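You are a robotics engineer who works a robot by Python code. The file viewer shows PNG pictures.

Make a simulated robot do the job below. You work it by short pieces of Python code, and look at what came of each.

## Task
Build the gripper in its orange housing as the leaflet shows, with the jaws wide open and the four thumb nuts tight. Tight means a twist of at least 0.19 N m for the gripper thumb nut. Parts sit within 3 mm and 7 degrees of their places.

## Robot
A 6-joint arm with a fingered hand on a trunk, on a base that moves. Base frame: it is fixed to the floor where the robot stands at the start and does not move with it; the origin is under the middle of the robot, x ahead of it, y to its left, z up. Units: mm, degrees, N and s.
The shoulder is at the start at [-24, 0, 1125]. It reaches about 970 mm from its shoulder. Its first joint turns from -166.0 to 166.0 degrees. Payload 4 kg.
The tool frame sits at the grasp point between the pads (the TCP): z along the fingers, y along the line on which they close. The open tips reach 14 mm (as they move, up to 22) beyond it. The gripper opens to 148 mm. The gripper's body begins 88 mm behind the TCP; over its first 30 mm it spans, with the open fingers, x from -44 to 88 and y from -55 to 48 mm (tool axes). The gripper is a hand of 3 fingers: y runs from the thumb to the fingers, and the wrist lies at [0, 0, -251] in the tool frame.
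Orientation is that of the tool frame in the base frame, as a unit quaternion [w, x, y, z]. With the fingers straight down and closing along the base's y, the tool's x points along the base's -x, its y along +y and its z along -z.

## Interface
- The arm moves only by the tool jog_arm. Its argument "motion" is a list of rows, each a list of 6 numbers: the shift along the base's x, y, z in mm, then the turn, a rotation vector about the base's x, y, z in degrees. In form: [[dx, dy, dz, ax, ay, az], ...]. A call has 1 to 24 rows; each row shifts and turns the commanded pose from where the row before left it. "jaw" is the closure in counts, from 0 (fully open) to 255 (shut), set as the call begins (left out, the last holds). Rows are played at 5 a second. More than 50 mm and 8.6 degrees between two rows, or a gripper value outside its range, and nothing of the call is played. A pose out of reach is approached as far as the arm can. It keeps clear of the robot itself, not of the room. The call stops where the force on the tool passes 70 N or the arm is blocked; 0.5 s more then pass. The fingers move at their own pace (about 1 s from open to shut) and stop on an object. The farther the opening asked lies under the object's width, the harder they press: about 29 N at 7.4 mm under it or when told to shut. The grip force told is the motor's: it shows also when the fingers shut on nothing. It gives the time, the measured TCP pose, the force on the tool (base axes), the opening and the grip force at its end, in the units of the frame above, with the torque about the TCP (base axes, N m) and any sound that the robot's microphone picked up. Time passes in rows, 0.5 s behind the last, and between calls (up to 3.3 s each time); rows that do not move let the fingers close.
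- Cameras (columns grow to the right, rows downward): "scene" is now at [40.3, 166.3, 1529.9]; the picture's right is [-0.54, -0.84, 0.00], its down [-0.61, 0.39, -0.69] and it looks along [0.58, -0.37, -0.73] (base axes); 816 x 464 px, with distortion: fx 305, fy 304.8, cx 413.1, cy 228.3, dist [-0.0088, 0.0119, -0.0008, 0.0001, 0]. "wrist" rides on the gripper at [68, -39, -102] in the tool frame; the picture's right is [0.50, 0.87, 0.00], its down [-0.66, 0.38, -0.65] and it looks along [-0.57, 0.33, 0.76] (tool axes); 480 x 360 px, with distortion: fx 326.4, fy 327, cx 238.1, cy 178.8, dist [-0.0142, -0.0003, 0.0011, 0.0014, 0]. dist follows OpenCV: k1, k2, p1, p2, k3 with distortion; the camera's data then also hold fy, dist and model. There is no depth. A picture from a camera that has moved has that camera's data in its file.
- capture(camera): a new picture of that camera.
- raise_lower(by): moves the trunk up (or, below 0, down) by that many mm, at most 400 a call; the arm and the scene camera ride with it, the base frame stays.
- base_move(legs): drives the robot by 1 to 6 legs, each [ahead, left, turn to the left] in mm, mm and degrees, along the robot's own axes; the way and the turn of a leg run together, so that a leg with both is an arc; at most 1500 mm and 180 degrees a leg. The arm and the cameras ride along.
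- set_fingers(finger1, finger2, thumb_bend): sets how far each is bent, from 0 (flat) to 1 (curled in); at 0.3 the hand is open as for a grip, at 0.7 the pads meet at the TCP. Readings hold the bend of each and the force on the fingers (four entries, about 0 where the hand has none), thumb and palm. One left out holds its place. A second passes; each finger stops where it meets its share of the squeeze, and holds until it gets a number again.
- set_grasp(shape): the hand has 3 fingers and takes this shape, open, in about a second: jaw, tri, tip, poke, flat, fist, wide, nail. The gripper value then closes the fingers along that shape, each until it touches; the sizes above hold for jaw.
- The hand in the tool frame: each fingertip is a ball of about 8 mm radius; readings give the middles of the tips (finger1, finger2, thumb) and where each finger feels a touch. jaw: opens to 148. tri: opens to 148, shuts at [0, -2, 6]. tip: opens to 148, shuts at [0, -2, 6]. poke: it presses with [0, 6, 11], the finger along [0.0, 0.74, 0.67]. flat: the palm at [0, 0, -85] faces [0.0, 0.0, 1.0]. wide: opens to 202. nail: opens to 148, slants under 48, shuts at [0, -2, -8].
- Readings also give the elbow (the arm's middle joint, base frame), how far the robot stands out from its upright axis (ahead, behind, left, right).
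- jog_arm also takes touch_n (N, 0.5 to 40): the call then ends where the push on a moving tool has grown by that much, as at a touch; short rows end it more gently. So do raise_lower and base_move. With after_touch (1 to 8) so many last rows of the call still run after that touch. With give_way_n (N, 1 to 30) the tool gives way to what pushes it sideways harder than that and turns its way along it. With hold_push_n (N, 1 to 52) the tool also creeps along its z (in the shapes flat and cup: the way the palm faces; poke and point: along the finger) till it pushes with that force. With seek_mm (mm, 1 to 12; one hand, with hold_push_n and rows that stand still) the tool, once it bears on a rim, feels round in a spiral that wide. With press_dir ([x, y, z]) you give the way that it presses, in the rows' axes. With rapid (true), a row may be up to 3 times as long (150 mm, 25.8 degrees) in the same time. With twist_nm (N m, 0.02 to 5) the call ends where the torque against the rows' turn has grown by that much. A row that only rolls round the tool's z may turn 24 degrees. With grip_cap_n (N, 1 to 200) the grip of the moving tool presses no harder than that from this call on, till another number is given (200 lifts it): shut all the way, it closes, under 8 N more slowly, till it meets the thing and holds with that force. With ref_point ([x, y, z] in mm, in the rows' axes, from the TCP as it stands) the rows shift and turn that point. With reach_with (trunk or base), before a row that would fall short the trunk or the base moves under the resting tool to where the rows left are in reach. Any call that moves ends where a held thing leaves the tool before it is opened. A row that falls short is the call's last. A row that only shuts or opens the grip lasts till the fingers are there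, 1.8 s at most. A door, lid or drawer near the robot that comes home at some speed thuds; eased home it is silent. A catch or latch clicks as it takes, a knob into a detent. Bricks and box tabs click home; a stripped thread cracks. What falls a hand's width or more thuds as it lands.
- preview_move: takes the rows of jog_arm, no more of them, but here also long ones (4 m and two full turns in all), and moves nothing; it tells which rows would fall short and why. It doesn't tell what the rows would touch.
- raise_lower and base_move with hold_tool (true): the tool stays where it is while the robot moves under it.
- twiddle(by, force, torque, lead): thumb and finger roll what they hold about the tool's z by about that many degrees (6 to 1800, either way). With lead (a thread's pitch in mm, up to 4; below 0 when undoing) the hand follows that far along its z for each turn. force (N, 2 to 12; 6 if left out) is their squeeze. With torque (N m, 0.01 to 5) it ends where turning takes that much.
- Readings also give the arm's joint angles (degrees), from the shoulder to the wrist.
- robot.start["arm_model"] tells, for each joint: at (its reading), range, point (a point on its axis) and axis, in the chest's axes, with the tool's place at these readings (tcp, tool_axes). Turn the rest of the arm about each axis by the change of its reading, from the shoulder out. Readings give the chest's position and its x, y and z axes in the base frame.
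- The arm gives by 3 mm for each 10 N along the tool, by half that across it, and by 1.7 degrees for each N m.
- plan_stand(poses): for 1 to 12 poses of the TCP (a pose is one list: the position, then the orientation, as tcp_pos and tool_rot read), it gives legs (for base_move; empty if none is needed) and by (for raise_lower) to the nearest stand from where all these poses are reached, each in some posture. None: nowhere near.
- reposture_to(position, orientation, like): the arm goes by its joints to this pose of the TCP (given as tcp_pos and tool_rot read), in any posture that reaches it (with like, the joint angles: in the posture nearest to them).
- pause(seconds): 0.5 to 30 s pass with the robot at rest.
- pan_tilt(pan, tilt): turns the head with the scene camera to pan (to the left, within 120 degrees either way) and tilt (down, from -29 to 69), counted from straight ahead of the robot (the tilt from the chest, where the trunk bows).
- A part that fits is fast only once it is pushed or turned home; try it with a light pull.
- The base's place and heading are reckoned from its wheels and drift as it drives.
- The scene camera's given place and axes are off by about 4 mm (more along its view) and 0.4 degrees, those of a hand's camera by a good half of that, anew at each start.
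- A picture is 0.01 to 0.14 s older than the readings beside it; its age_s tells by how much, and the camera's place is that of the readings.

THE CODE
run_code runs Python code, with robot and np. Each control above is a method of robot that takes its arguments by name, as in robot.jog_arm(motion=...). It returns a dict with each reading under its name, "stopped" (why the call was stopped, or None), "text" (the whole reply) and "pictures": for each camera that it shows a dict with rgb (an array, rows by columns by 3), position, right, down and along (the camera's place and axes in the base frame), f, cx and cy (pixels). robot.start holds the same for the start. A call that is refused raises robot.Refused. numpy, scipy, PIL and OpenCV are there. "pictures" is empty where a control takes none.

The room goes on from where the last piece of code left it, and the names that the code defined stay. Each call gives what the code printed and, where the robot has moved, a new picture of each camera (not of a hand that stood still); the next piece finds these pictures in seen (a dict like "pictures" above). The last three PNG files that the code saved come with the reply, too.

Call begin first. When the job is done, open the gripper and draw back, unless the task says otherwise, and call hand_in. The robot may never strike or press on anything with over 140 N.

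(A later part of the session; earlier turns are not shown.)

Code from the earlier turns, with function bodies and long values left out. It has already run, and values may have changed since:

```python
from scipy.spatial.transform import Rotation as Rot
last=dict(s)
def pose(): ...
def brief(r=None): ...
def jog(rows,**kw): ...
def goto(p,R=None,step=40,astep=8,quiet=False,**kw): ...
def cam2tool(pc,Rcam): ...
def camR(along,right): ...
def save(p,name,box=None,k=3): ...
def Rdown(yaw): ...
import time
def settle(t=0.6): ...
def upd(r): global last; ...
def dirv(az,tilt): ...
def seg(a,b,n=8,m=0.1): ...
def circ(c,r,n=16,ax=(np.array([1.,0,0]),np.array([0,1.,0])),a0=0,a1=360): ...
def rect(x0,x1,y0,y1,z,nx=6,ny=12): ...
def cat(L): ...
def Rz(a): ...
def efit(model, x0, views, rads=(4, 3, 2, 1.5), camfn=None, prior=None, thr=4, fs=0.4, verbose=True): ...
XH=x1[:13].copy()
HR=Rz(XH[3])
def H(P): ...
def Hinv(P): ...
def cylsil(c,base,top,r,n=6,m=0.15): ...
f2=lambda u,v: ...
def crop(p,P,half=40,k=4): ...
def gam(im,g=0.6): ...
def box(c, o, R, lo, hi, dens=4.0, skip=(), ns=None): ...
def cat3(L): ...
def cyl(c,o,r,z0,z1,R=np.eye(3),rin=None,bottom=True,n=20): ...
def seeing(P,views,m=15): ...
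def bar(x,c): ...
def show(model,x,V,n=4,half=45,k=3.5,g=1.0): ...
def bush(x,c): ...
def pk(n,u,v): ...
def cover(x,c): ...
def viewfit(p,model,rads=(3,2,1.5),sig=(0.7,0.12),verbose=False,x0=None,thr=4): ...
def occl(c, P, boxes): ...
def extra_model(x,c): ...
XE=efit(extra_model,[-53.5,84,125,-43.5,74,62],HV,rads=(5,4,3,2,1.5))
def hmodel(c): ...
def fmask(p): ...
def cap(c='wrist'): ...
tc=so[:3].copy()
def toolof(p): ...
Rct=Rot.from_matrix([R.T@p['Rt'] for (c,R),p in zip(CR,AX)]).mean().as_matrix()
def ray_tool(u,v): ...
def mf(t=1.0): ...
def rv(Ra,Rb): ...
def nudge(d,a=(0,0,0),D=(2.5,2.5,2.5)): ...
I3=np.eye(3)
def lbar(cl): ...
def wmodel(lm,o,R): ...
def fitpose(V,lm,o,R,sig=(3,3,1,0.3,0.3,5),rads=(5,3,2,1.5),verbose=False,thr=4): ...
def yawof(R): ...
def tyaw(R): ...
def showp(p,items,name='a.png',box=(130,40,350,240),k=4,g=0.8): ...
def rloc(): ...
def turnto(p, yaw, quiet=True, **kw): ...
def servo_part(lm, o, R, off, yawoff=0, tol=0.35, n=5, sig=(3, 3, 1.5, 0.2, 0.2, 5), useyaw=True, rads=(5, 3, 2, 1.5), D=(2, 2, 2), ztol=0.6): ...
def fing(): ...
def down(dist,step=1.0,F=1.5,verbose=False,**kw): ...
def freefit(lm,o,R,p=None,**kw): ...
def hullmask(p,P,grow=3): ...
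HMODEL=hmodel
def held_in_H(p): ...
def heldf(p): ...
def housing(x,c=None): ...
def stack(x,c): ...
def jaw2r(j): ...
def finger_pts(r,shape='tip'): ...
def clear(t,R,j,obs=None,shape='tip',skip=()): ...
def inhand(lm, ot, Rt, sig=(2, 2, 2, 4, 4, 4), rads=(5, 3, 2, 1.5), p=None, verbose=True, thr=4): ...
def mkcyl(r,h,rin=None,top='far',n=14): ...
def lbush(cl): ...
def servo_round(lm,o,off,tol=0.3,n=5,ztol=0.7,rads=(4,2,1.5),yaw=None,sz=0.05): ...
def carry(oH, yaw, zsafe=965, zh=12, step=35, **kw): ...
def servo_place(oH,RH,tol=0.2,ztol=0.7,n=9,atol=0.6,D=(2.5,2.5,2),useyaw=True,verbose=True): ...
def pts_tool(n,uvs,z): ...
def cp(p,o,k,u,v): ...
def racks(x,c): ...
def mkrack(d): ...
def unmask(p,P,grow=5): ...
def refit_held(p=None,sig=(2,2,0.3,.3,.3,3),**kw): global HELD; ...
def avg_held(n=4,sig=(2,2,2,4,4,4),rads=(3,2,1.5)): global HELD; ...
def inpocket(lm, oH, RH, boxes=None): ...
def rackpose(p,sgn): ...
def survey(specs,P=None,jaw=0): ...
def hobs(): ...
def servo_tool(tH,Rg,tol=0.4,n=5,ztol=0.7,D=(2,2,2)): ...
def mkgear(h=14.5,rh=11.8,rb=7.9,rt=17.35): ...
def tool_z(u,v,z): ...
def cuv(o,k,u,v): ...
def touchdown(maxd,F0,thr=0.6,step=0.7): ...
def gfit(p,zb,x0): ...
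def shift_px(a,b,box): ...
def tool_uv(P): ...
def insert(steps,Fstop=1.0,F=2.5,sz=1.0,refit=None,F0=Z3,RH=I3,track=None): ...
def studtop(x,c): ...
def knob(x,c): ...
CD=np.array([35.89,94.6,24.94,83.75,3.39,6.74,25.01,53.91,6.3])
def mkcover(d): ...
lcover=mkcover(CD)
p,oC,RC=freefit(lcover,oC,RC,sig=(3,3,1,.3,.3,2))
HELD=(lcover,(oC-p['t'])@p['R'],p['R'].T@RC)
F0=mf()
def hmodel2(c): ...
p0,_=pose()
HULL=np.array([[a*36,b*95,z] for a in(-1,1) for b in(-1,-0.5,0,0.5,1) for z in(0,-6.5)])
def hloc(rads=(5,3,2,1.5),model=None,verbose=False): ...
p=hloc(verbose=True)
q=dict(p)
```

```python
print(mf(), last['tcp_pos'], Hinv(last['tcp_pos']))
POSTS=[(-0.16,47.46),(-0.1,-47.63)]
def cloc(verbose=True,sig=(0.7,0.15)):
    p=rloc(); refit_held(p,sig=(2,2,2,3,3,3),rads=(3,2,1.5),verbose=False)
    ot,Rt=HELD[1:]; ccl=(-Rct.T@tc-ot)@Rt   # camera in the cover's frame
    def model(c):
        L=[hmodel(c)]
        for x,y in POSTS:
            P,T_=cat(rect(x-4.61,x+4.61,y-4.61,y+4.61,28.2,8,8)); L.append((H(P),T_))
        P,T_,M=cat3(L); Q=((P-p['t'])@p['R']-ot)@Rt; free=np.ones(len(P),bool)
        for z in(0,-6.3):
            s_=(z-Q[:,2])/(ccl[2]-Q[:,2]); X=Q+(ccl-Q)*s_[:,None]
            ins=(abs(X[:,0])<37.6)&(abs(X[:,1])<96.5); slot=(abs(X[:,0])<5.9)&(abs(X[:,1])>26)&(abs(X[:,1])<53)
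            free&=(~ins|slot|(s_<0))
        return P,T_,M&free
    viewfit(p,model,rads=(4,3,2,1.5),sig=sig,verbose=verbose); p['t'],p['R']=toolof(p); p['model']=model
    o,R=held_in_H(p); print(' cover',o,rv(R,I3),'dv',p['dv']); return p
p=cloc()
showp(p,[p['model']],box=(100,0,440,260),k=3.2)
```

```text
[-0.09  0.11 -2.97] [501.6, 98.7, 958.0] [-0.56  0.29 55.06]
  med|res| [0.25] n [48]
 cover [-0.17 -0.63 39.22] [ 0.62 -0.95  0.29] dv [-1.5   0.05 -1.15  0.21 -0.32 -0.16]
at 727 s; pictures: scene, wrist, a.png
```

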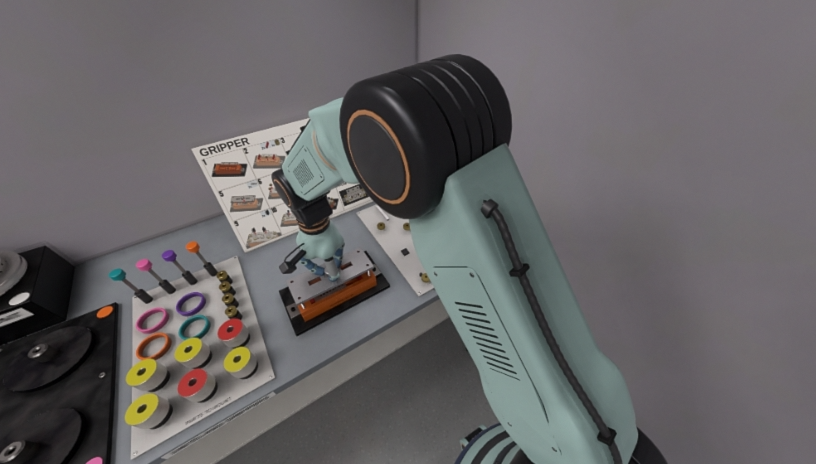

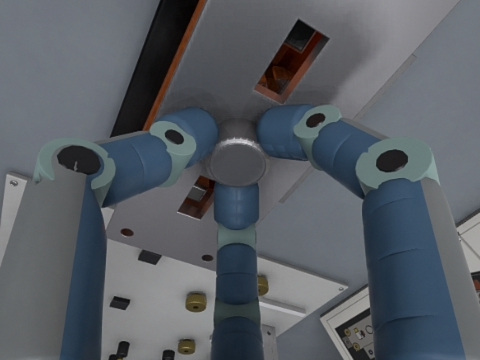

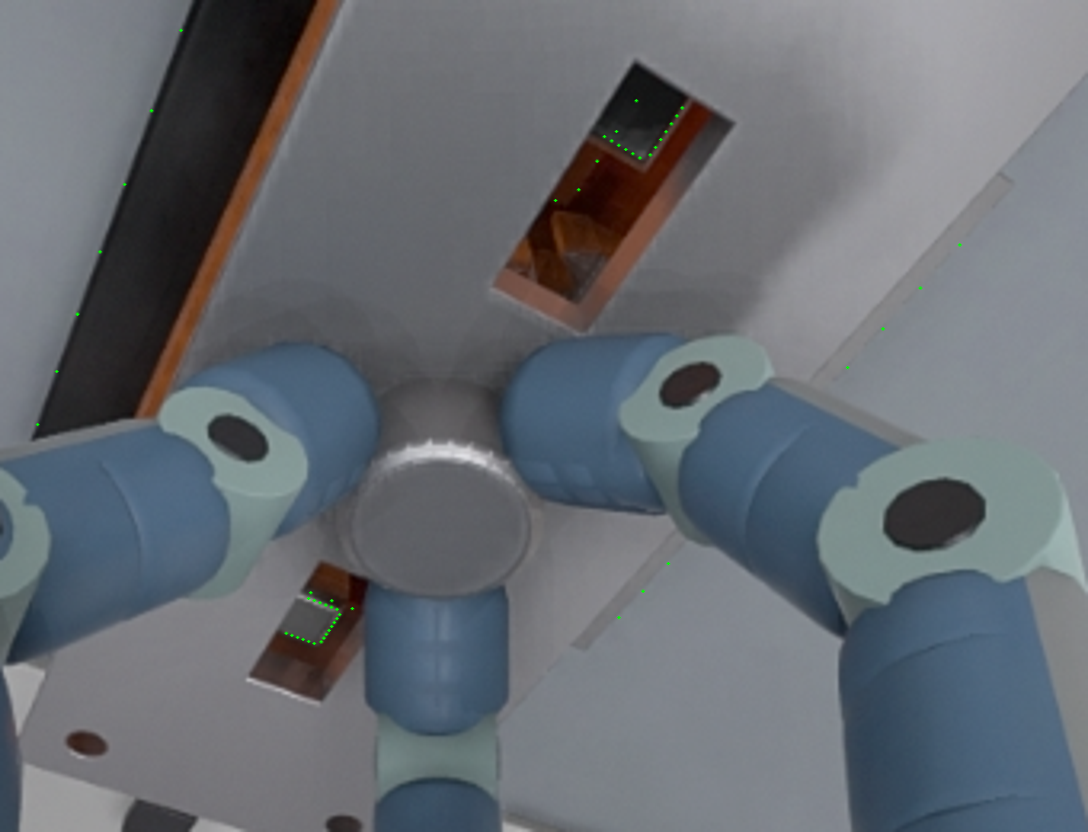

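```python
nudge(np.array([0,0.6,0]),(-0.5,0.8,-0.3)); settle(1); p=cloc(False); F0=mf(2)
for n in [2,2,2,2,1]:
    r=jog([[0,0,-1,0,0,0]]*n,touch_n=2.5); F=mf()-F0; p=cloc(False); print('   F',F,last['ft_torque'])
    if F[2]>1 or r['stopped']: break
showp(p,[p['model']],box=(100,0,440,280),k=3.2)
```

```text
cover [-0.56  0.24 38.96] [ 0.28 -0.34 -0.22] dv [-1.28 -0.32 -0.56  0.22 -0.31 -0.1 ]
 cover [-0.16  0.33 37.02] [-0.24  0.14  0.03] dv [-1.08 -0.71 -0.05  0.28 -0.27 -0.31]
   F [0.   0.31 0.08] [0.02, -0.01, -0.03]
 cover [-0.15  0.3  34.67] [-0.56  0.12  0.34] dv [-1.3   0.09 -0.25 -0.   -0.45  0.18]
   F [-0.26  0.03  0.19] [-0.01, -0.02, 0.02]
 cover [ 0.35  0.22 33.5 ] [-0.93  0.31 -0.48] dv [-0.78 -0.45  0.76  0.21 -0.24 -0.22]
   F [-0.33 -0.07  0.39] [-0.01, 0.02, 0.01]
 cover [ 0.67  0.22 31.09] [-0.76  0.82 -0.22] dv [-0.5  -0.94 -0.72  0.17 -0.07 -0.03]
   F [-0.47 -0.09  0.15] [0.01, 0.01, -0.04]
 cover [ 0.64  0.23 30.07] [-0.72  0.67 -0.14] dv [-0.17 -0.6  -0.01  0.1  -0.14 -0.07]
   F [-0.7   0.18  0.25] [0.0, -0.01, -0.04]
at 741 s; pictures: scene, wrist, a.png
```

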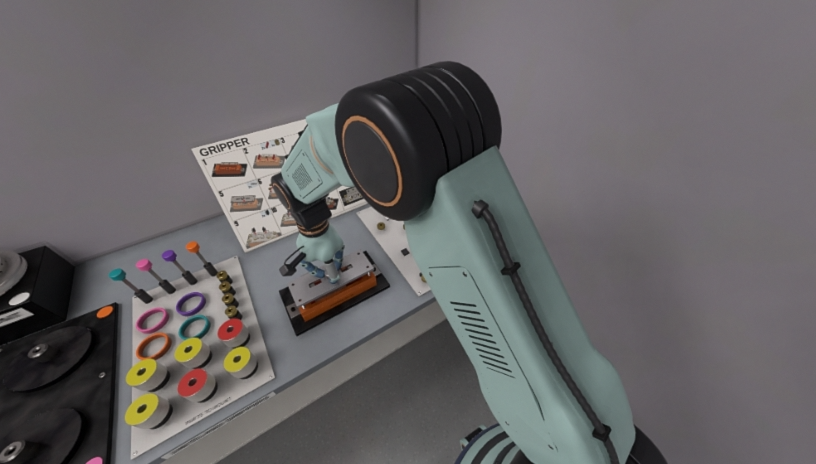

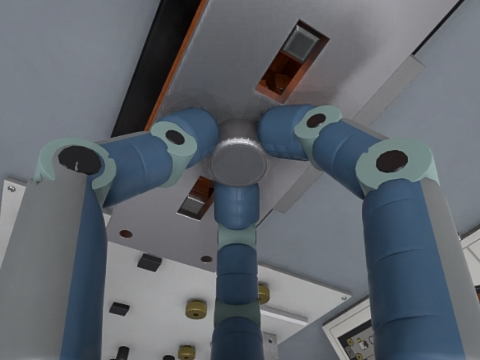

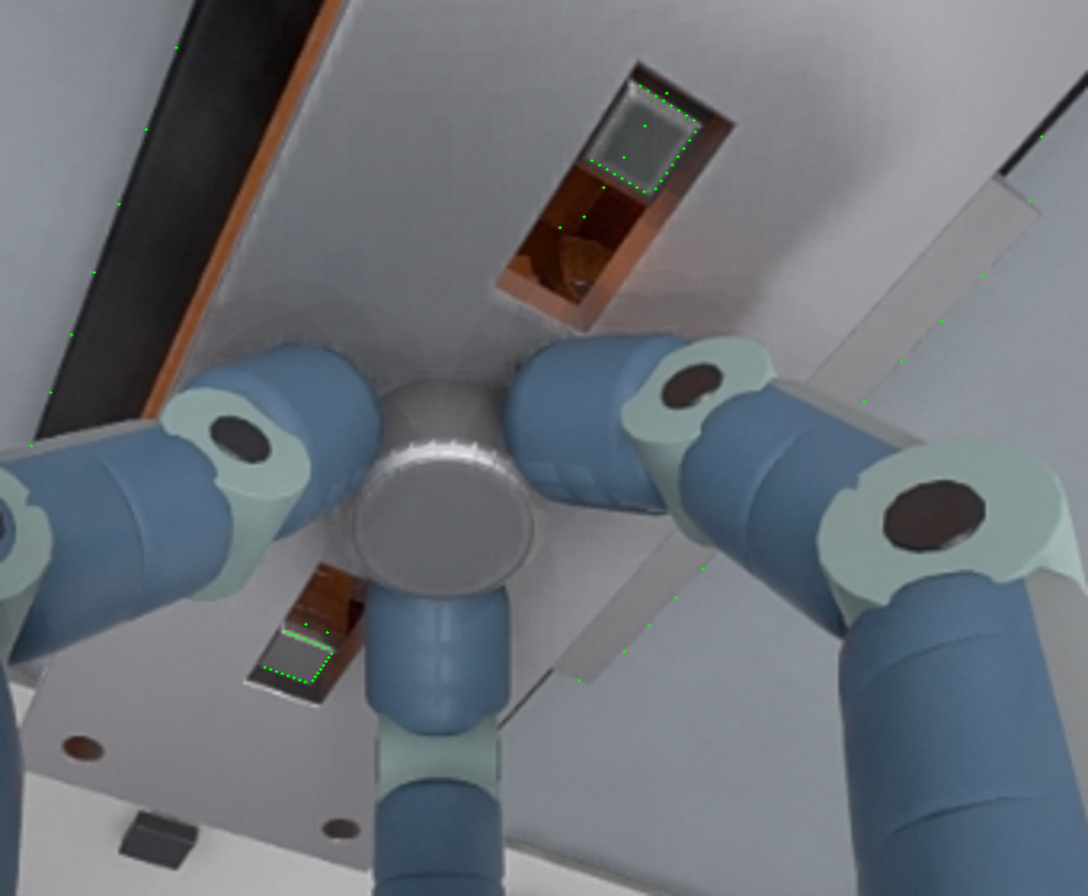

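```python
jog([[-1.8,0,0.5,0,0,0],[0]*6,[1.1,-0.2,-0.5,0,0,0]]); F=mf()-F0; p=cloc(False); print('   F',F)
for n in [1,1,1,1,1,2,2,3,3,3,3,2,1,1,1]:
    r=jog([[0,0,-1,0,0,0]]*n,touch_n=2.5); F=mf()-F0; p=cloc(False); print('   F',F,last['ft_torque'])
    if F[2]>1.5 or r['stopped']: break
showp(p,[p['model']],box=(100,0,440,280),k=3)
```

```text
cover [-0.2   0.12 30.  ] [-0.46  0.2   0.15] dv [-1.07 -0.43  0.14  0.07 -0.06 -0.14]
   F [0.35 0.24 0.02]
 cover [-0.11  0.39 29.31] [-0.09  0.3   0.06] dv [-1.    0.4  -1.18  0.34 -0.18 -0.07]
   F [0.35 0.23 0.13] [0.0, -0.01, 0.03]
 cover [-0.1   1.56 28.37] [-0.54  0.74 -0.05] dv [ 0.07  0.66  0.58 -0.13 -0.14 -0.1 ]
   F [-0.24  0.43  0.22] [0.01, 0.01, 0.01]
 cover [-0.02  0.22 27.72] [-0.4   0.87  0.21] dv [ 0.35 -0.28  1.12 -0.   -0.13  0.01]
   F [-0.22  0.41  0.1 ] [-0.02, -0.02, 0.01]
 cover [-0.36 -0.34 26.66] [-0.39  0.63 -0.05] dv [-0.45 -0.17  1.5   0.09 -0.01  0.03]
   F [0.18 0.36 0.14] [0.0, 0.0, -0.01]
 cover [-0.47  0.   25.56] [-0.41  0.65 -0.02] dv [-0.25 -0.11  0.15  0.05 -0.14  0.05]
   F [-0.17  0.28  0.12] [0.01, 0.01, -0.01]
 cover [-0.18  0.09 23.93] [-0.32  0.62  0.09] dv [-0.1  -0.64  0.16  0.08 -0.12  0.1 ]
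   F [ 0.24 -0.29  0.05] [0.01, 0.02, -0.02]
 cover [ 0.04  0.06 21.89] [-0.52  0.78  0.2 ] dv [-0.87 -0.9  -0.33  0.06 -0.06  0.11]
   F [-0.08  0.43  0.25] [0.03, -0.03, 0.01]
 cover [-0.07  0.33 18.09] [-0.57  0.82  0.26] dv [-0.22 -0.61  0.18  0.17 -0.08  0.08]
   F [-0.31 -0.23  0.19] [-0.01, 0.0, 0.02]
 cover [ 0.03  0.31 16.01] [-0.54  0.83  0.34] dv [-0.34 -0.59  0.38  0.04 -0.19  0.18]
   F [-0.08  0.21  0.08] [0.03, -0.01, -0.01]
 cover [-0.49  0.18 12.25] [-0.23  0.52  0.04] dv [-1.35 -0.48  0.12  0.12 -0.13  0.24]
   F [-0.09  0.3   0.4 ] [-0.03, 0.0, -0.02]
 cover [-0.52  0.17  9.76] [-0.24  0.53  0.09] dv [-1.03 -0.55  0.24  0.05 -0.16  0.18]
   F [-0.06  0.16 -0.04] [-0.01, 0.02, 0.01]
 cover [0.25 0.23 7.13] [-0.66  0.07  0.37] dv [-1.63 -0.13 -0.79  0.06 -0.36  0.13]
   F [ 0.09 -0.34  0.29] [0.0, 0.01, 0.0]
 cover [0.03 1.06 6.83] [-0.79  0.15  0.09] dv [-0.96  0.83 -0.65 -0.45 -0.27 -0.25]
   F [-0.3   0.29  1.23] [-0.02, 0.0, 0.02]
 cover [-0.01  1.1   6.84] [-0.78  0.05  0.06] dv [-1.    0.87 -0.66 -0.45 -0.31 -0.26]
   F [-0.12  0.31  2.64] [0.0, 0.0, 0.04]
at 769 s; pictures: scene, wrist, a.png
```

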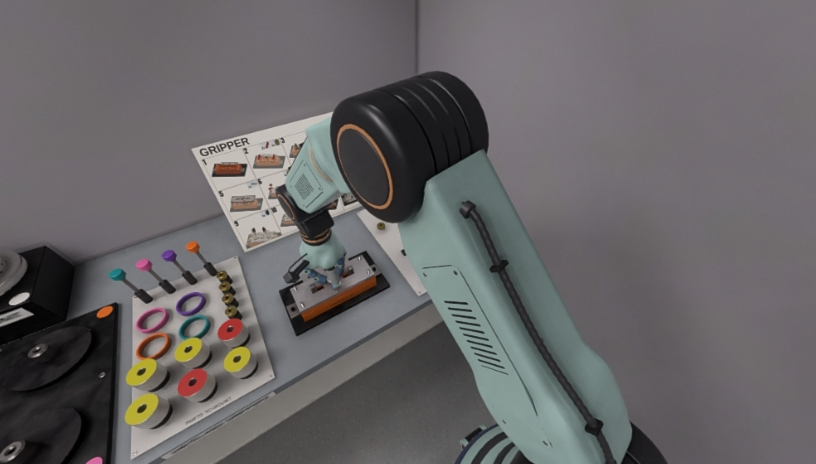

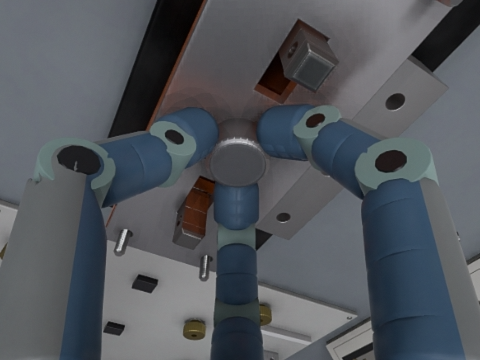

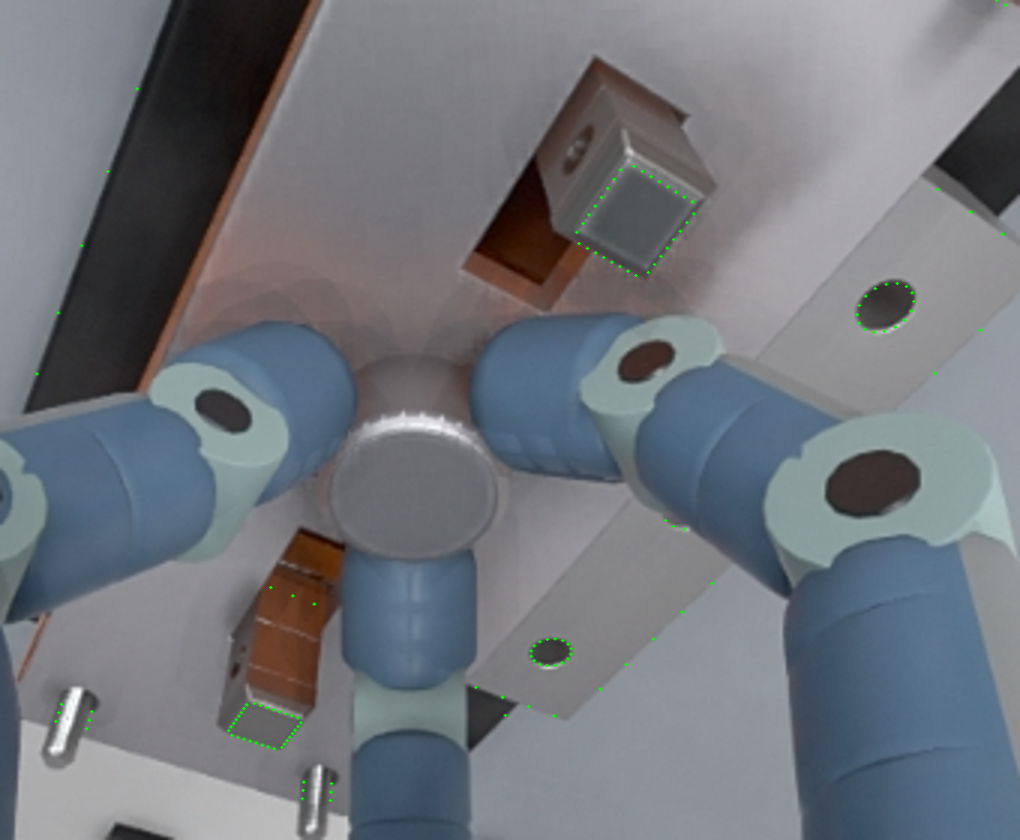

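```python
r=jog([[0]*6]*6,jaw=195); settle(); HELD=None; HULL=None
jog([[0,0,8,0,0,0]]*6)
XC=np.array([0,-0.1,6.3,0.])
ADD=[]   # boxes (housing frame) of things added later, which hide edges
def hmodelC(c):
    cl=Hinv(c); R=Rz(XC[3]); P,T_,M=lcover((cl-XC[:3])@R); P=P@R.T+XC[:3]; T_=T_@R.T
    slot=(abs(P[:,0])<8)&(abs(P[:,1])<56); hole=(abs(abs(P[:,0])-25)<5)&(abs(abs(P[:,1])-84)<5)
    M=M&~hole&~(slot&(abs(P[:,1])>39))
    L=[(H(P),T_@HR.T,M)]
    Ph,Th=cat([circ([XH[8],0,XH[10]],XH[11]),circ([XH[8],XH[9],XH[10]],XH[12]),circ([XH[8],-XH[9],XH[10]],XH[12])]); L.append((H(Ph),Th@HR.T))
    L.append(extra_model(XE,c))
    for sx in(-1,1):
        for sy in(-1,1): L+=cylsil(c,H([sx*24.87,sy*83.75-0.1,7]),H([sx*24.87,sy*83.75-0.1,20]),2.8)
    L+=cylsil(c,H([XC[0],XC[1],7]),H([XC[0],XC[1],20]),12.9)
    P,T_,M=cat3(L)
    return P,T_,M&occl(cl,Hinv(P),[([-35.9,-94.7,-43],[35.9,94.7,6]),([-6,41.5,0],[6,53.5,28.3]),([-6,-53.6,0],[6,-41.6,28.3]),([-9,-9,0],[9,9,22])]+ADD)
HMODEL=hmodelC
V=survey([(-90,25,245),(-180,15,240),(-20,25,240),(50,30,240)])
def refC(x,c):
    R=Rz(x[3]); P,T_,M=lcover((Hinv(c)-x[:3])@R); P=P@R.T+x[:3]
    return H(P),T_@R.T@HR.T,M&~((abs(abs(P[:,0])-25)<5)&(abs(abs(P[:,1])-84)<5))&~((abs(P[:,0])<8)&(abs(P[:,1])<56)&(abs(P[:,1])>39))
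def fixedpart(c):
    P,T_,M=hmodelC(c); n=len(lcover(np.array([0,0,200.]))[0]); M=M.copy(); M[:n]=False; M[-12:]=False; return P,T_,M
for it in range(3):
    for p in V: viewfit(p,fixedpart if it==0 else hmodelC,sig=(1,0.2),rads=(2,1.5))
    XC=efit(refC,XC,V,rads=(2,1.5)); print(XC)
showp(V[1],[hmodelC],box=(40,60,440,280),k=3)
```

```text
med|res| [0.25, 0.24, 0.31, 0.16] n [134, 142, 142, 141]
[-0.82  0.28  7.84 -0.02]
  med|res| [0.25, 0.22, 0.15, 0.17] n [134, 142, 142, 141]
[-0.82  0.28  7.8  -0.02]
  med|res| [0.24, 0.22, 0.16, 0.17] n [134, 142, 142, 141]
[-0.82  0.28  7.77 -0.02]
at 787 s; pictures: scene, wrist, a.png
```

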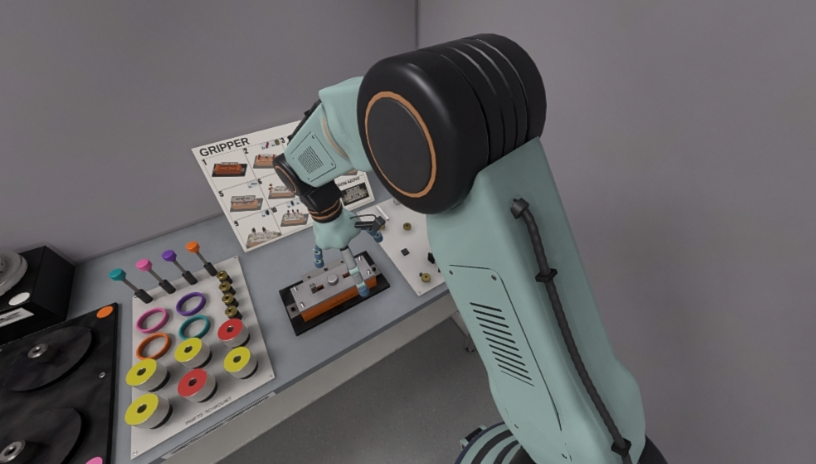

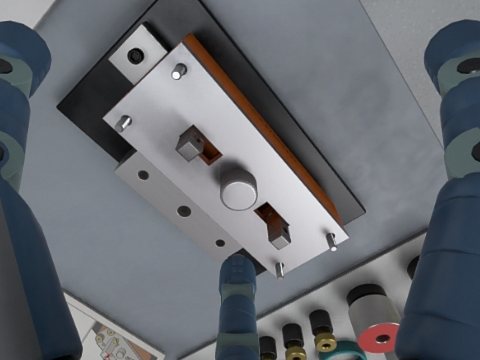

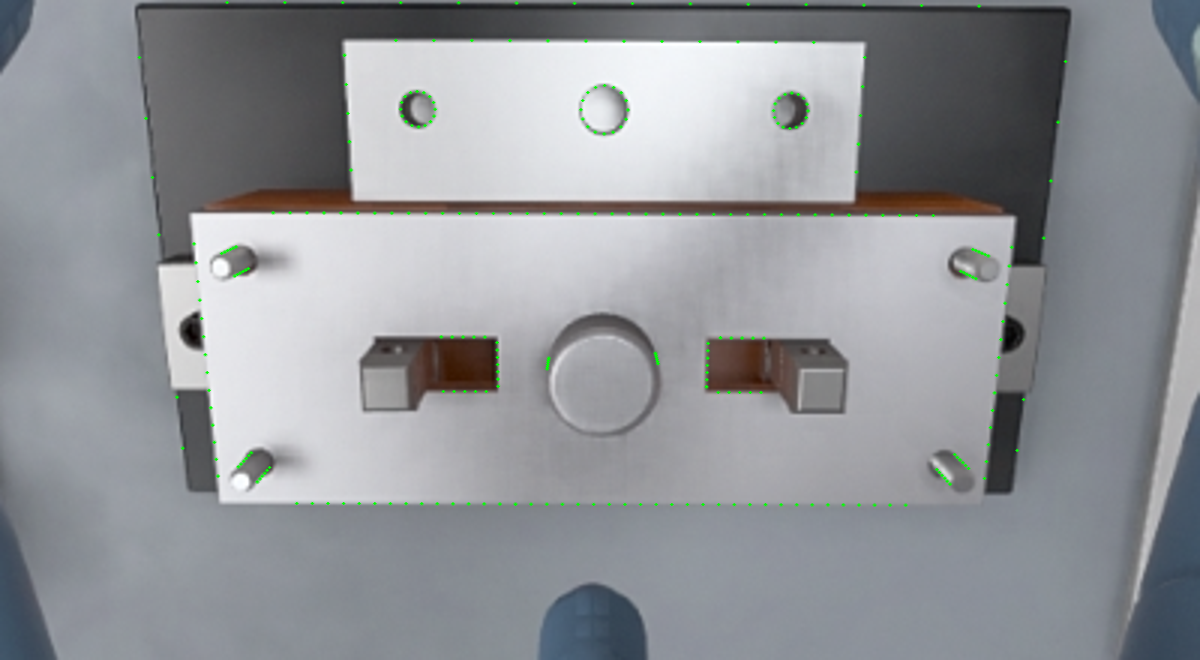

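```python
def refC2(x,c):
    R=Rot.from_rotvec(np.radians([x[4],x[5],x[3]])).as_matrix(); d=CD.copy(); d[0]=x[6];d[1]=x[7];d[5]=x[8];d[6]=x[9]
    P,T_,M=mkcover(d)((Hinv(c)-x[:3])@R); M=M&~((abs(abs(P[:,0])-25)<5)&(abs(abs(P[:,1])-84)<5))&~((abs(P[:,0])<8)&(abs(P[:,1])<56)&(abs(P[:,1])>39)); P=P@R.T+x[:3]
    return H(P),T_@R.T@HR.T,M
for p in V: p.pop('dv'); viewfit(p,fixedpart,sig=(.7,0.15),rads=(3,2,1.5))
x=efit(refC2,[*XC,0,0,35.89,94.6,6.74,25.0],V,rads=(2,1.5)); print(x)
p0,_=pose(); goto([p0[0],p0[1],1000],None,quiet=True)
a,r_=dirv(0,62); pt,R=cam2tool(H([-36,0,3])-a*215,camR(a,r_)); print(pt,np.array([[71,41,14],[-71,41,14],[0,-82,14]])@R.T+pt)
goto([pt[0],pt[1],1010],R,quiet=True); goto(pt,R,quiet=True); settle(); p=hloc()
showp(p,[lambda c:cat3([seg(H([-35.9,-90,0]),H([-35.9,90,0]),12),seg(H([-35.9,-90,7]),H([-35.9,90,7]),12)])],box=(60,120,420,250),k=3.5)
```

```text
med|res| [0.3, 0.17, 0.26, 0.23] n [134, 142, 142, 141]
[-0.84  0.28  8.   -0.04 -0.01  0.14 35.73 94.6   6.63 24.83]
[387.27  96.98 939.14] [[354.2  167.97 911.12]
 [468.77  96.93 955.73]
 [354.02  25.95 911.41]]
at 791 s; pictures: scene, wrist, a.png
```

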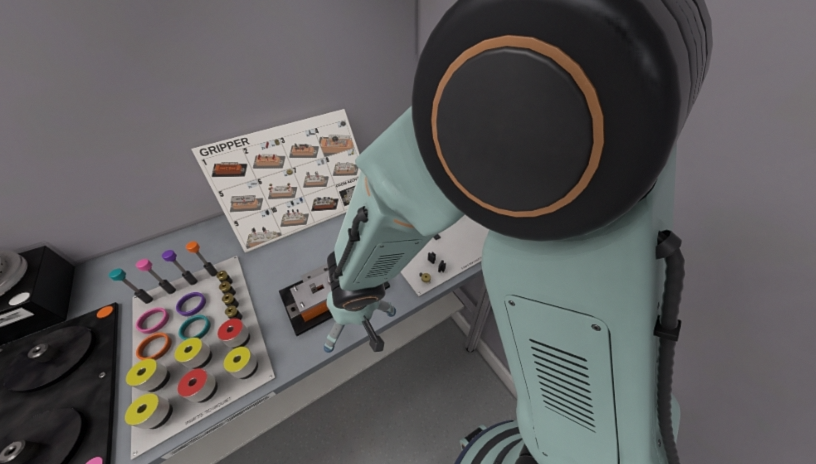

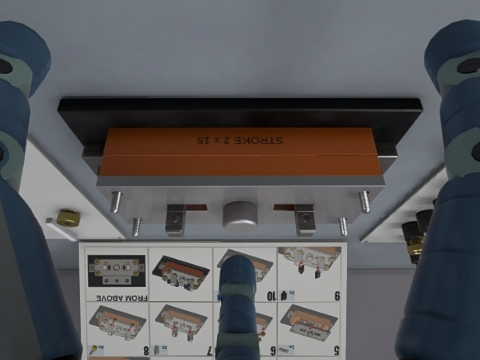

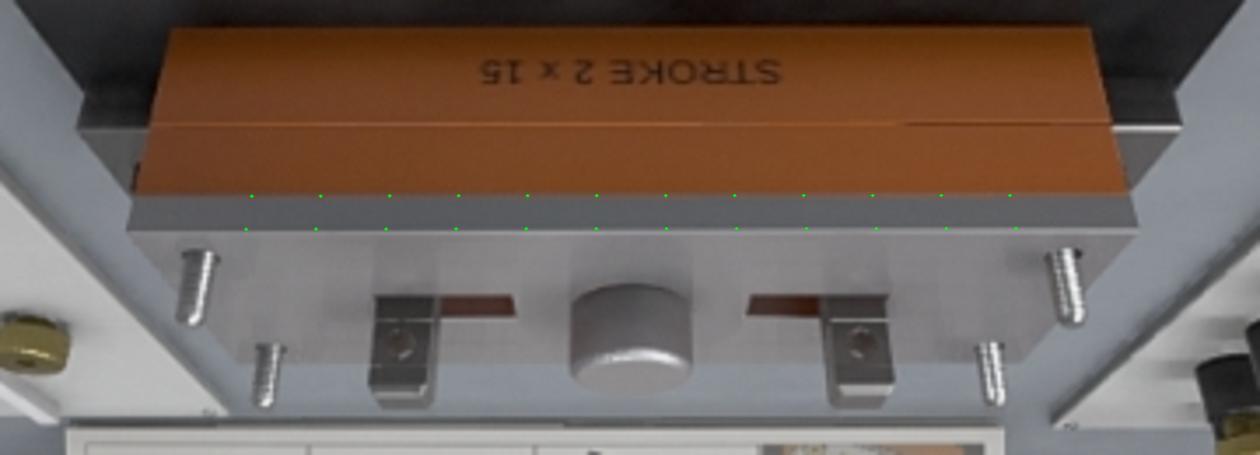

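```python
XC=np.array([-0.8,0.28,7.8,-0.03])
p0,_=pose(); goto([p0[0],p0[1],1000],None,quiet=True)
a,r_=dirv(0,62); pt,R=cam2tool(np.array([430,-125,872])-a*190,camR(a,r_)); print(pt,np.array([[71,41,14],[-71,41,14],[0,-82,14]])@R.T+pt)
goto([pt[0],pt[1],1000],R,quiet=True); goto(pt,R,quiet=True); settle(); N1=rloc()
save(gam(N1['rgb'][110:300,100:340][::-1,::-1],0.7),'a.png',k=5)
```

```text
[ 373.18 -126.51  893.47] [[ 340.11  -55.52  865.45]
 [ 454.69 -126.56  910.05]
 [ 339.93 -197.54  865.74]]
  >> out of reach, approached as far as the arm can: row 3 (row 3: joint 6 at its end (1 is at the shoulder); short by 12.0 mm and 0.0 degrees)
at 796 s; pictures: scene, wrist, a.png
```

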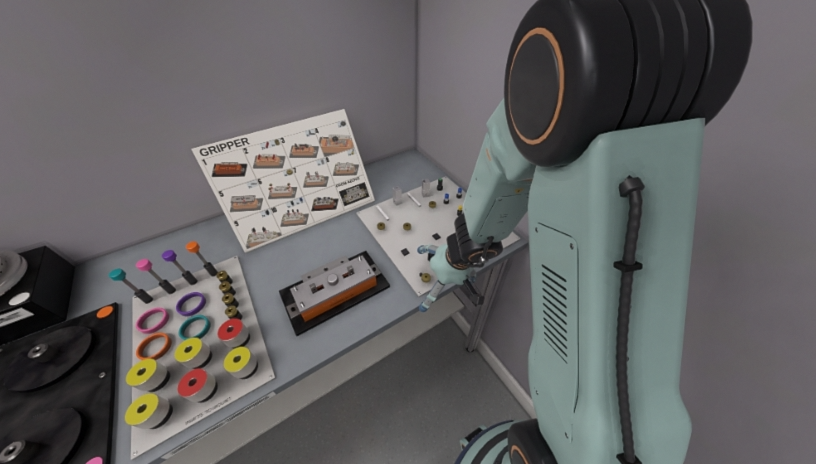

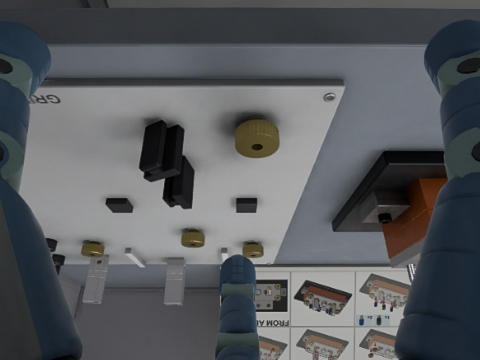

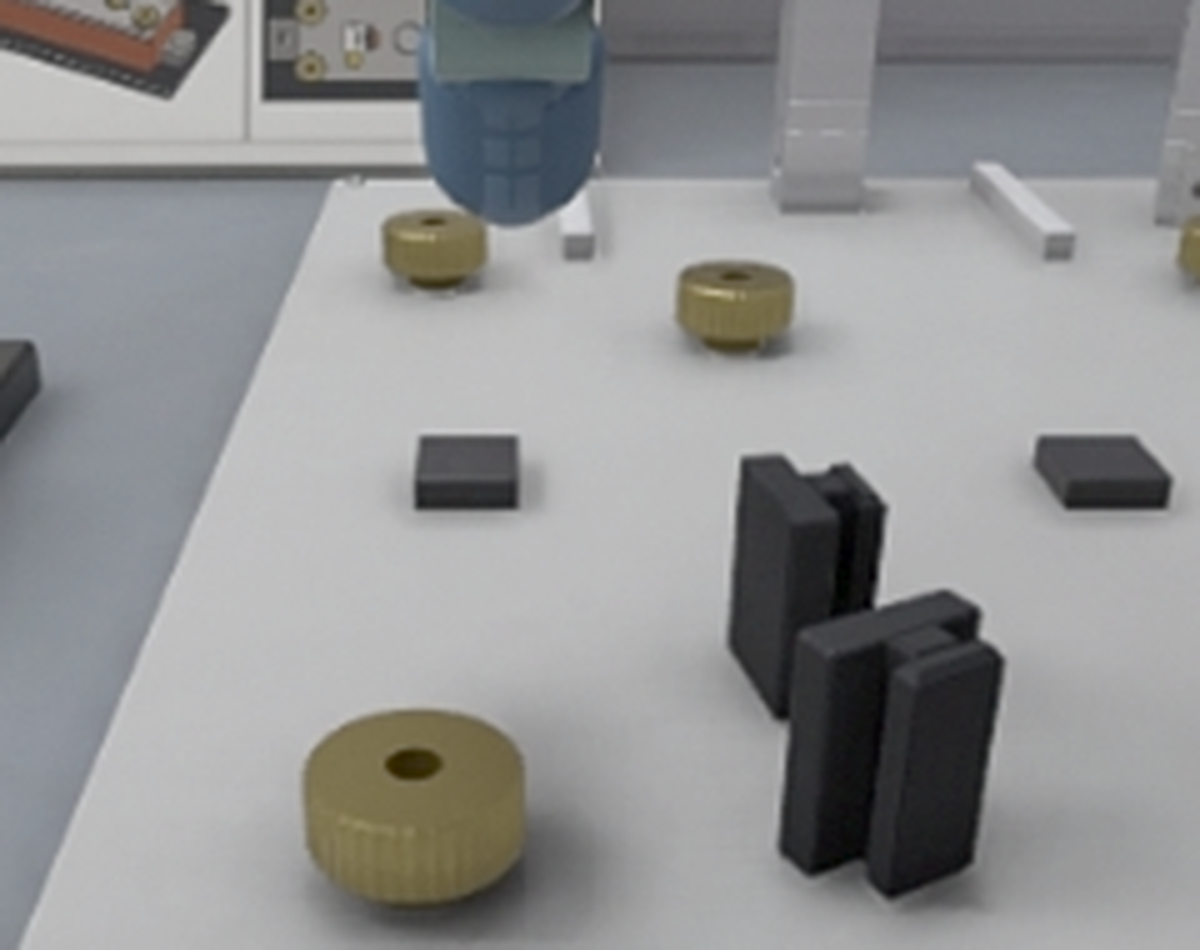

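```python
def lnut(cl):
    a=np.degrees(np.arctan2(cl[1],cl[0])); r=12.0
    return cat3(cylsil(cl,[0,0,-10],[0,0,0],r,5,0.15)+[circ([0,0,-10],r,16,a0=a-70,a1=a+70),circ([0,0,0],r,16,a0=a+110,a1=a+250),circ([0,0,0],3.05,14)])
NUT={'A':np.array([643.3,-107.8,871.7]),'B':np.array([598.6,-173,871.7]),'C':np.array([639.1,-296.5,871.7]),'D':np.array([412.9,-113.8,871.7])}
p0,_=pose(); goto([p0[0],p0[1],985],None,quiet=True,jaw=190)
turnto(NUT['B']+[0,0,100],-90); goto(NUT['B']+[0,0,16],Rdown(-90),quiet=True); settle()
p,o=servo_round(lnut,NUT['B'],[-0.3,0.9,12],tol=0.4)
r=down(10,2,2.5); settle(); brief()
p=rloc(); o,R=fitpose(p,lnut,o,I3,sig=(3,3,.3,.02,.02,.02),verbose=True); print((o-p['t'])@p['R']); HELD=(lnut,(o-p['t'])@p['R'],p['R'].T@R)
a=showp(p,[heldf(p)],None,box=(180,90,300,200),k=4)
print(last['joint angles'])
r=upd(robot.twiddle(by=40,force=4)); print(r['text']); p=rloc()
b=showp(p,[heldf(p)],None,box=(180,90,300,200),k=4)
save(np.hstack([a,b]),'a.png',k=1)
```

```text
servo [ 600.92 -173.75  871.3 ] d [-1.09 -0.73 -2.72] a [0. 0. 0.]
 servo [ 598.85 -173.2   870.81] d [ 0.14  0.44 -0.43] a [0. 0. 0.]
 servo [ 599.31 -172.46  871.88] d [-0.05  0.21  0.49] a [0. 0. 0.]
t 805.6 p [ 596.6 -172.2  874.7] z [0.001, 0.004, -1.0] y [1.0, -0.003, 0.001] F [0.4, 0.1, 0.3] T [0.0, -0.02, 0.0] op 38.3 gf 0.1 stop None
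  med|res| [0.38] n [54]
[-0.44  1.65  1.69]
[15.7, 51.2, 0.0, 65.8, 2.7, 55.8, -17.0]
  >> fingers rolled: 40.0 | strokes: 1
time: 812.4
tcp_pos: [596.5, -172.5, 874.6]
tool_rot: [-0.002, 0.906, 0.424, 0.002]
contact_force: [-0.2, -0.2, -0.1]
mean force: [0.02, 0.16, -0.05]
ft_torque: [0.02, -0.01, 0.01]
opening: 28.3
grip_force: 0.1
shape: tip
bend: [0.62, 0.62, 0.62]
finger forces: [0.1, 0.0, 0.0, 0.1, 0.0, 0.0]
fingertips: [[19.5, 10.5, 5.6], [-19.8, 12.6, 6.7], [-0.3, -23.5, 6.7]]
joint angles: [15.7, 51.2, 0.0, 65.9, 2.7, 55.7, 22.7]
elbow: [305.0, -85.5, 1287.7]
trunk travel left (down, up): [-275.0, 42.0]
robot x, y, heading: [2.2, 0.9, 0.1]
stands out: [660.0, 278.0, 360.0, 260.0]
chest position: [-54.5, 0.5, 1129.9]
chest axes: [[0.9912, 0.0, -0.1323], [0.0, 1.0, 0.0], [0.1323, 0.0, 0.9912]]
head pan, tilt: [-32.7, 46.6]
fingers rolled: 40.0
strokes: 1
at 812 s; pictures: scene, wrist, a.png
```

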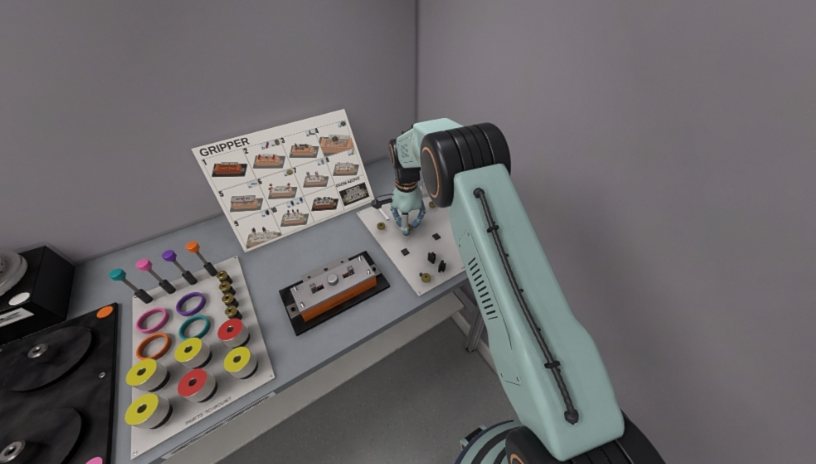

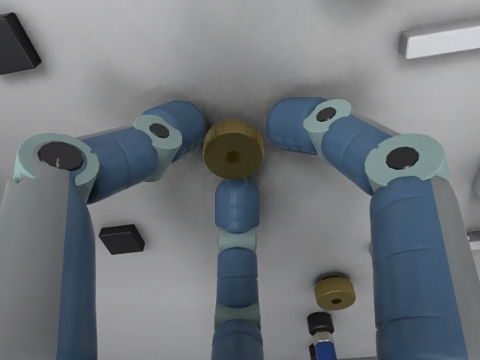

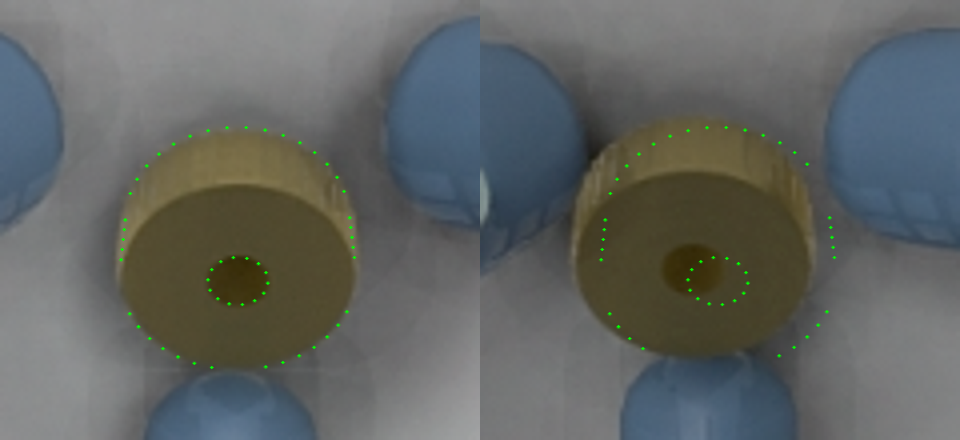

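```python
def lnut(cl):
    a=np.degrees(np.arctan2(cl[1],cl[0])); r=12.15
    return cat3(cylsil(cl,[0,0,-10],[0,0,0],r,5,0.15)+[circ([0,0,-10],r,16,a0=a-70,a1=a+70),circ([0,0,-0.3],r,16,a0=a+110,a1=a+250),circ([0,0,0],3.05,14),circ([0,0,0],r-0.3,12,a0=a-60,a1=a+60)])
def mat_touch_z(F0=None):
    F0=mf(1.5); return touchdown(8,F0,0.7,0.6)
def pick_nut(o,yaw=-90,hover=True):
    global HELD
    HELD=None
    if hover:
        p0,_=pose(); goto([p0[0],p0[1],max(p0[2],975)],None,quiet=True,jaw=192)
        turnto(o+[0,0,103],yaw); goto(o+[0,0,16],Rdown(yaw),quiet=True); settle()
    p,o=servo_round(lnut,o,[-0.1,0.6,11],tol=0.45,rads=(7,4,2,1.5),n=4)
    r=down(8,2,2.5); settle()
    # feel the mat with the fingertips, to know the height exactly
    mat_touch_z(); pb=rloc()
    _,ot,Rt,f=inhand(lnut,np.array([-0.1,0.6,-0.2]),pb['R'].T,sig=(2,2,0.02,.02,.02,.02),p=pb,rads=(6,3,2,1.5))
    jog([[0,0,3.2,0,0,0]]); settle(); pc=rloc(); sh=shift_px(pb,pc,(208,125,268,190))
    dz=-sh[0][1]/1.54; print(' rise',dz,sh)
    _,ot,Rt,f=inhand(lnut,ot+[0,0,dz],Rt,sig=(2,2,0.02,.02,.02,.02),p=pc,rads=(3,2,1.5))
    r=jog([[0]*6]*6,jaw=255,grip_cap_n=5); settle(2); fing()
    jog([[0,0,2,0,0,0]]*6); settle(); HELD=(lnut,ot,Rt)
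    p=refit_held(sig=(2,2,0.05,.1,.1,.02),rads=(6,3,2,1.5)); return p
jog([[0]*6]*3,jaw=192); jog([[0,0,4,0,0,0]]*3); goto(pose()[0],Rdown(-90),quiet=True); settle()
p=pick_nut(np.array([598.6,-173,871.7]),hover=False)
showp(p,[heldf(p)],box=(180,90,300,200),k=5)
```

```text
servo [ 595.96 -170.95  871.04] d [-1.98  0.9  -2.8 ] a [0. 0. 0.]
 servo [ 595.69 -171.59  871.35] d [-0.08  0.44  0.31] a [0. 0. 0.]
 servo [ 594.96 -173.54  870.56] d [ 0.92 -0.42 -0.79] a [0. 0. 0.]
 servo [ 596.13 -172.92  871.74] d [-0.14 -0.25  0.22] a [0. 0. 0.]
 touch after 4.8 F [-0.47  0.26  1.6 ] tcp [596.5, -171.9, 870.8] ff [0.0, 0.1, 0.1, 0.1, 1.7, 0.0]
  med|res| [0.3] n [64]
 in hand [-0.82 -0.02 -0.2 ] rot vs before [-0. -0.  0.] part z in tool [-0.003, -0.003, -1.0]
 rise 2.3962338249404707 (array([-0.09, -3.69]), 0.96)
  med|res| [0.29] n [67]
 in hand [-0.73 -0.01  2.19] rot vs before [-0. -0.  0.] part z in tool [-0.003, -0.004, -1.0]
   op 19.5 gf 5.4 ff [4.6, 4.8, 0.0, 0.0, 4.8, 0.0] tips [[16.4, 8.7, 5.3], [-16.1, 9.0, 6.0], [-0.4, -16.4, 5.9]] touch [[11.5, 5.9, 5.4], [-11.1, 5.2, 5.5], [-0.5, -12.4, 6.0]]
  med|res| [0.33] n [36]
 in hand [-1.15  1.69  2.2 ] rot vs before [-0.02 -0.04  0.  ] part z in tool [-0.002, -0.004, -1.0]
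at 843 s; pictures: scene, wrist, a.png
```

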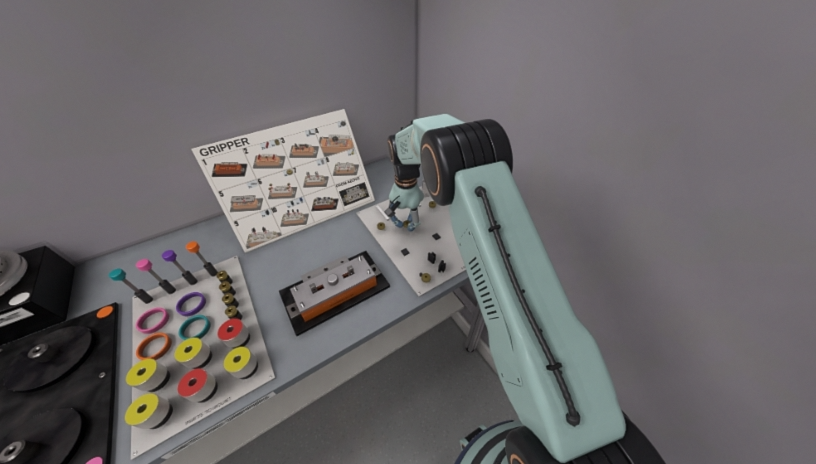

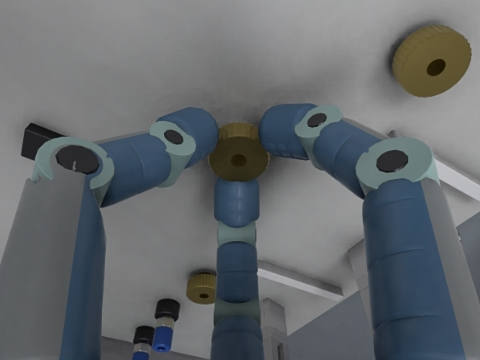

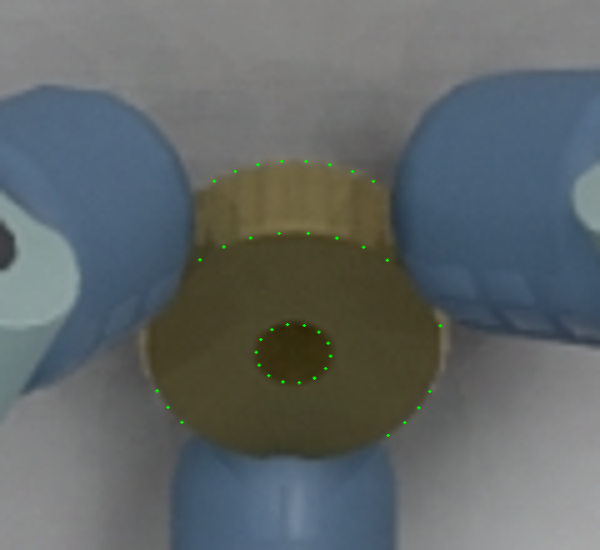

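```python
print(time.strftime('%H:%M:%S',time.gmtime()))
HELD=(lnut,np.array([-0.75,1.45,1.6]),np.diag([-1.,1,-1]))
def stud(sx,sy): return np.array([sx*24.87,sy*83.75-0.1,0])
S=stud(1,1)
HULL=np.array([[13*np.cos(t),13*np.sin(t),z] for t in np.linspace(0,6.28,12) for z in(0,-14)])
carry(S+[0,0,39],30,zsafe=985,zh=8)
p=hloc(verbose=True); print(p['dv'])
p=servo_place(S+[0,0,38.5],I3,useyaw=False,tol=0.2,atol=0.5)
F0=mf(2); p=insert([1,1,1,1,1,1,1],Fstop=1.0,F0=F0,RH=held_in_H(p)[1],track=(p,(218,140,260,178)))
q=dict(p);q['mask']=p['mask2']; showp(q,[hmodelC],box=(60,0,420,260),k=3)
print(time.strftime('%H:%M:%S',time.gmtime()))
```

```text
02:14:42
  med|res| [0.28] n [68]
[ 0.64 -0.7   1.19  0.01  0.16  0.13]
 place err [-0.01 -0.06  0.45] ang [ 0.41  0.17 -0.  ] [0.83, 0.06]
  part [24.88 83.82 36.82] [-0.12  0.02  0.01] F [-0.19  0.15 -0.01] ff [4.4, 4.1, 4.6] (array([0.25, 0.11]), 1.0)
  part [24.89 83.98 35.58] [-0.24  0.04  0.06] F [-0.36  0.35 -0.1 ] ff [4.4, 4.0, 4.6] (array([0.25, 0.11]), 1.0)
  part [24.96 83.93 34.63] [-0.08  0.02  0.05] F [0.18 0.7  0.76] ff [4.4, 5.2, 4.9] (array([ 0.2 , -0.13]), 0.99)
  part [24.99 83.73 33.78] [ 0.38 -0.06  0.04] F [0.13 0.83 0.31] ff [4.6, 5.0, 4.4] (array([ 0.34, -0.08]), 0.98)
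  part [24.98 83.61 32.91] [ 0.25 -0.04 -0.01] F [0.23 1.2  0.48] ff [4.7, 5.0, 4.2] (array([0.94, 0.26]), 0.99)
  part [24.97 83.83 31.66] [ 0.18 -0.    0.04] F [0.31 0.76 0.17] ff [4.3, 4.8, 4.8] (array([0.56, 0.29]), 0.98)
  part [24.93 83.63 30.77] [0.24 0.01 0.07] F [0.61 1.14 0.46] ff [4.5, 4.8, 4.3] (array([0.82, 0.61]), 0.98)
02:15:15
at 865 s; pictures: scene, wrist, a.png
```

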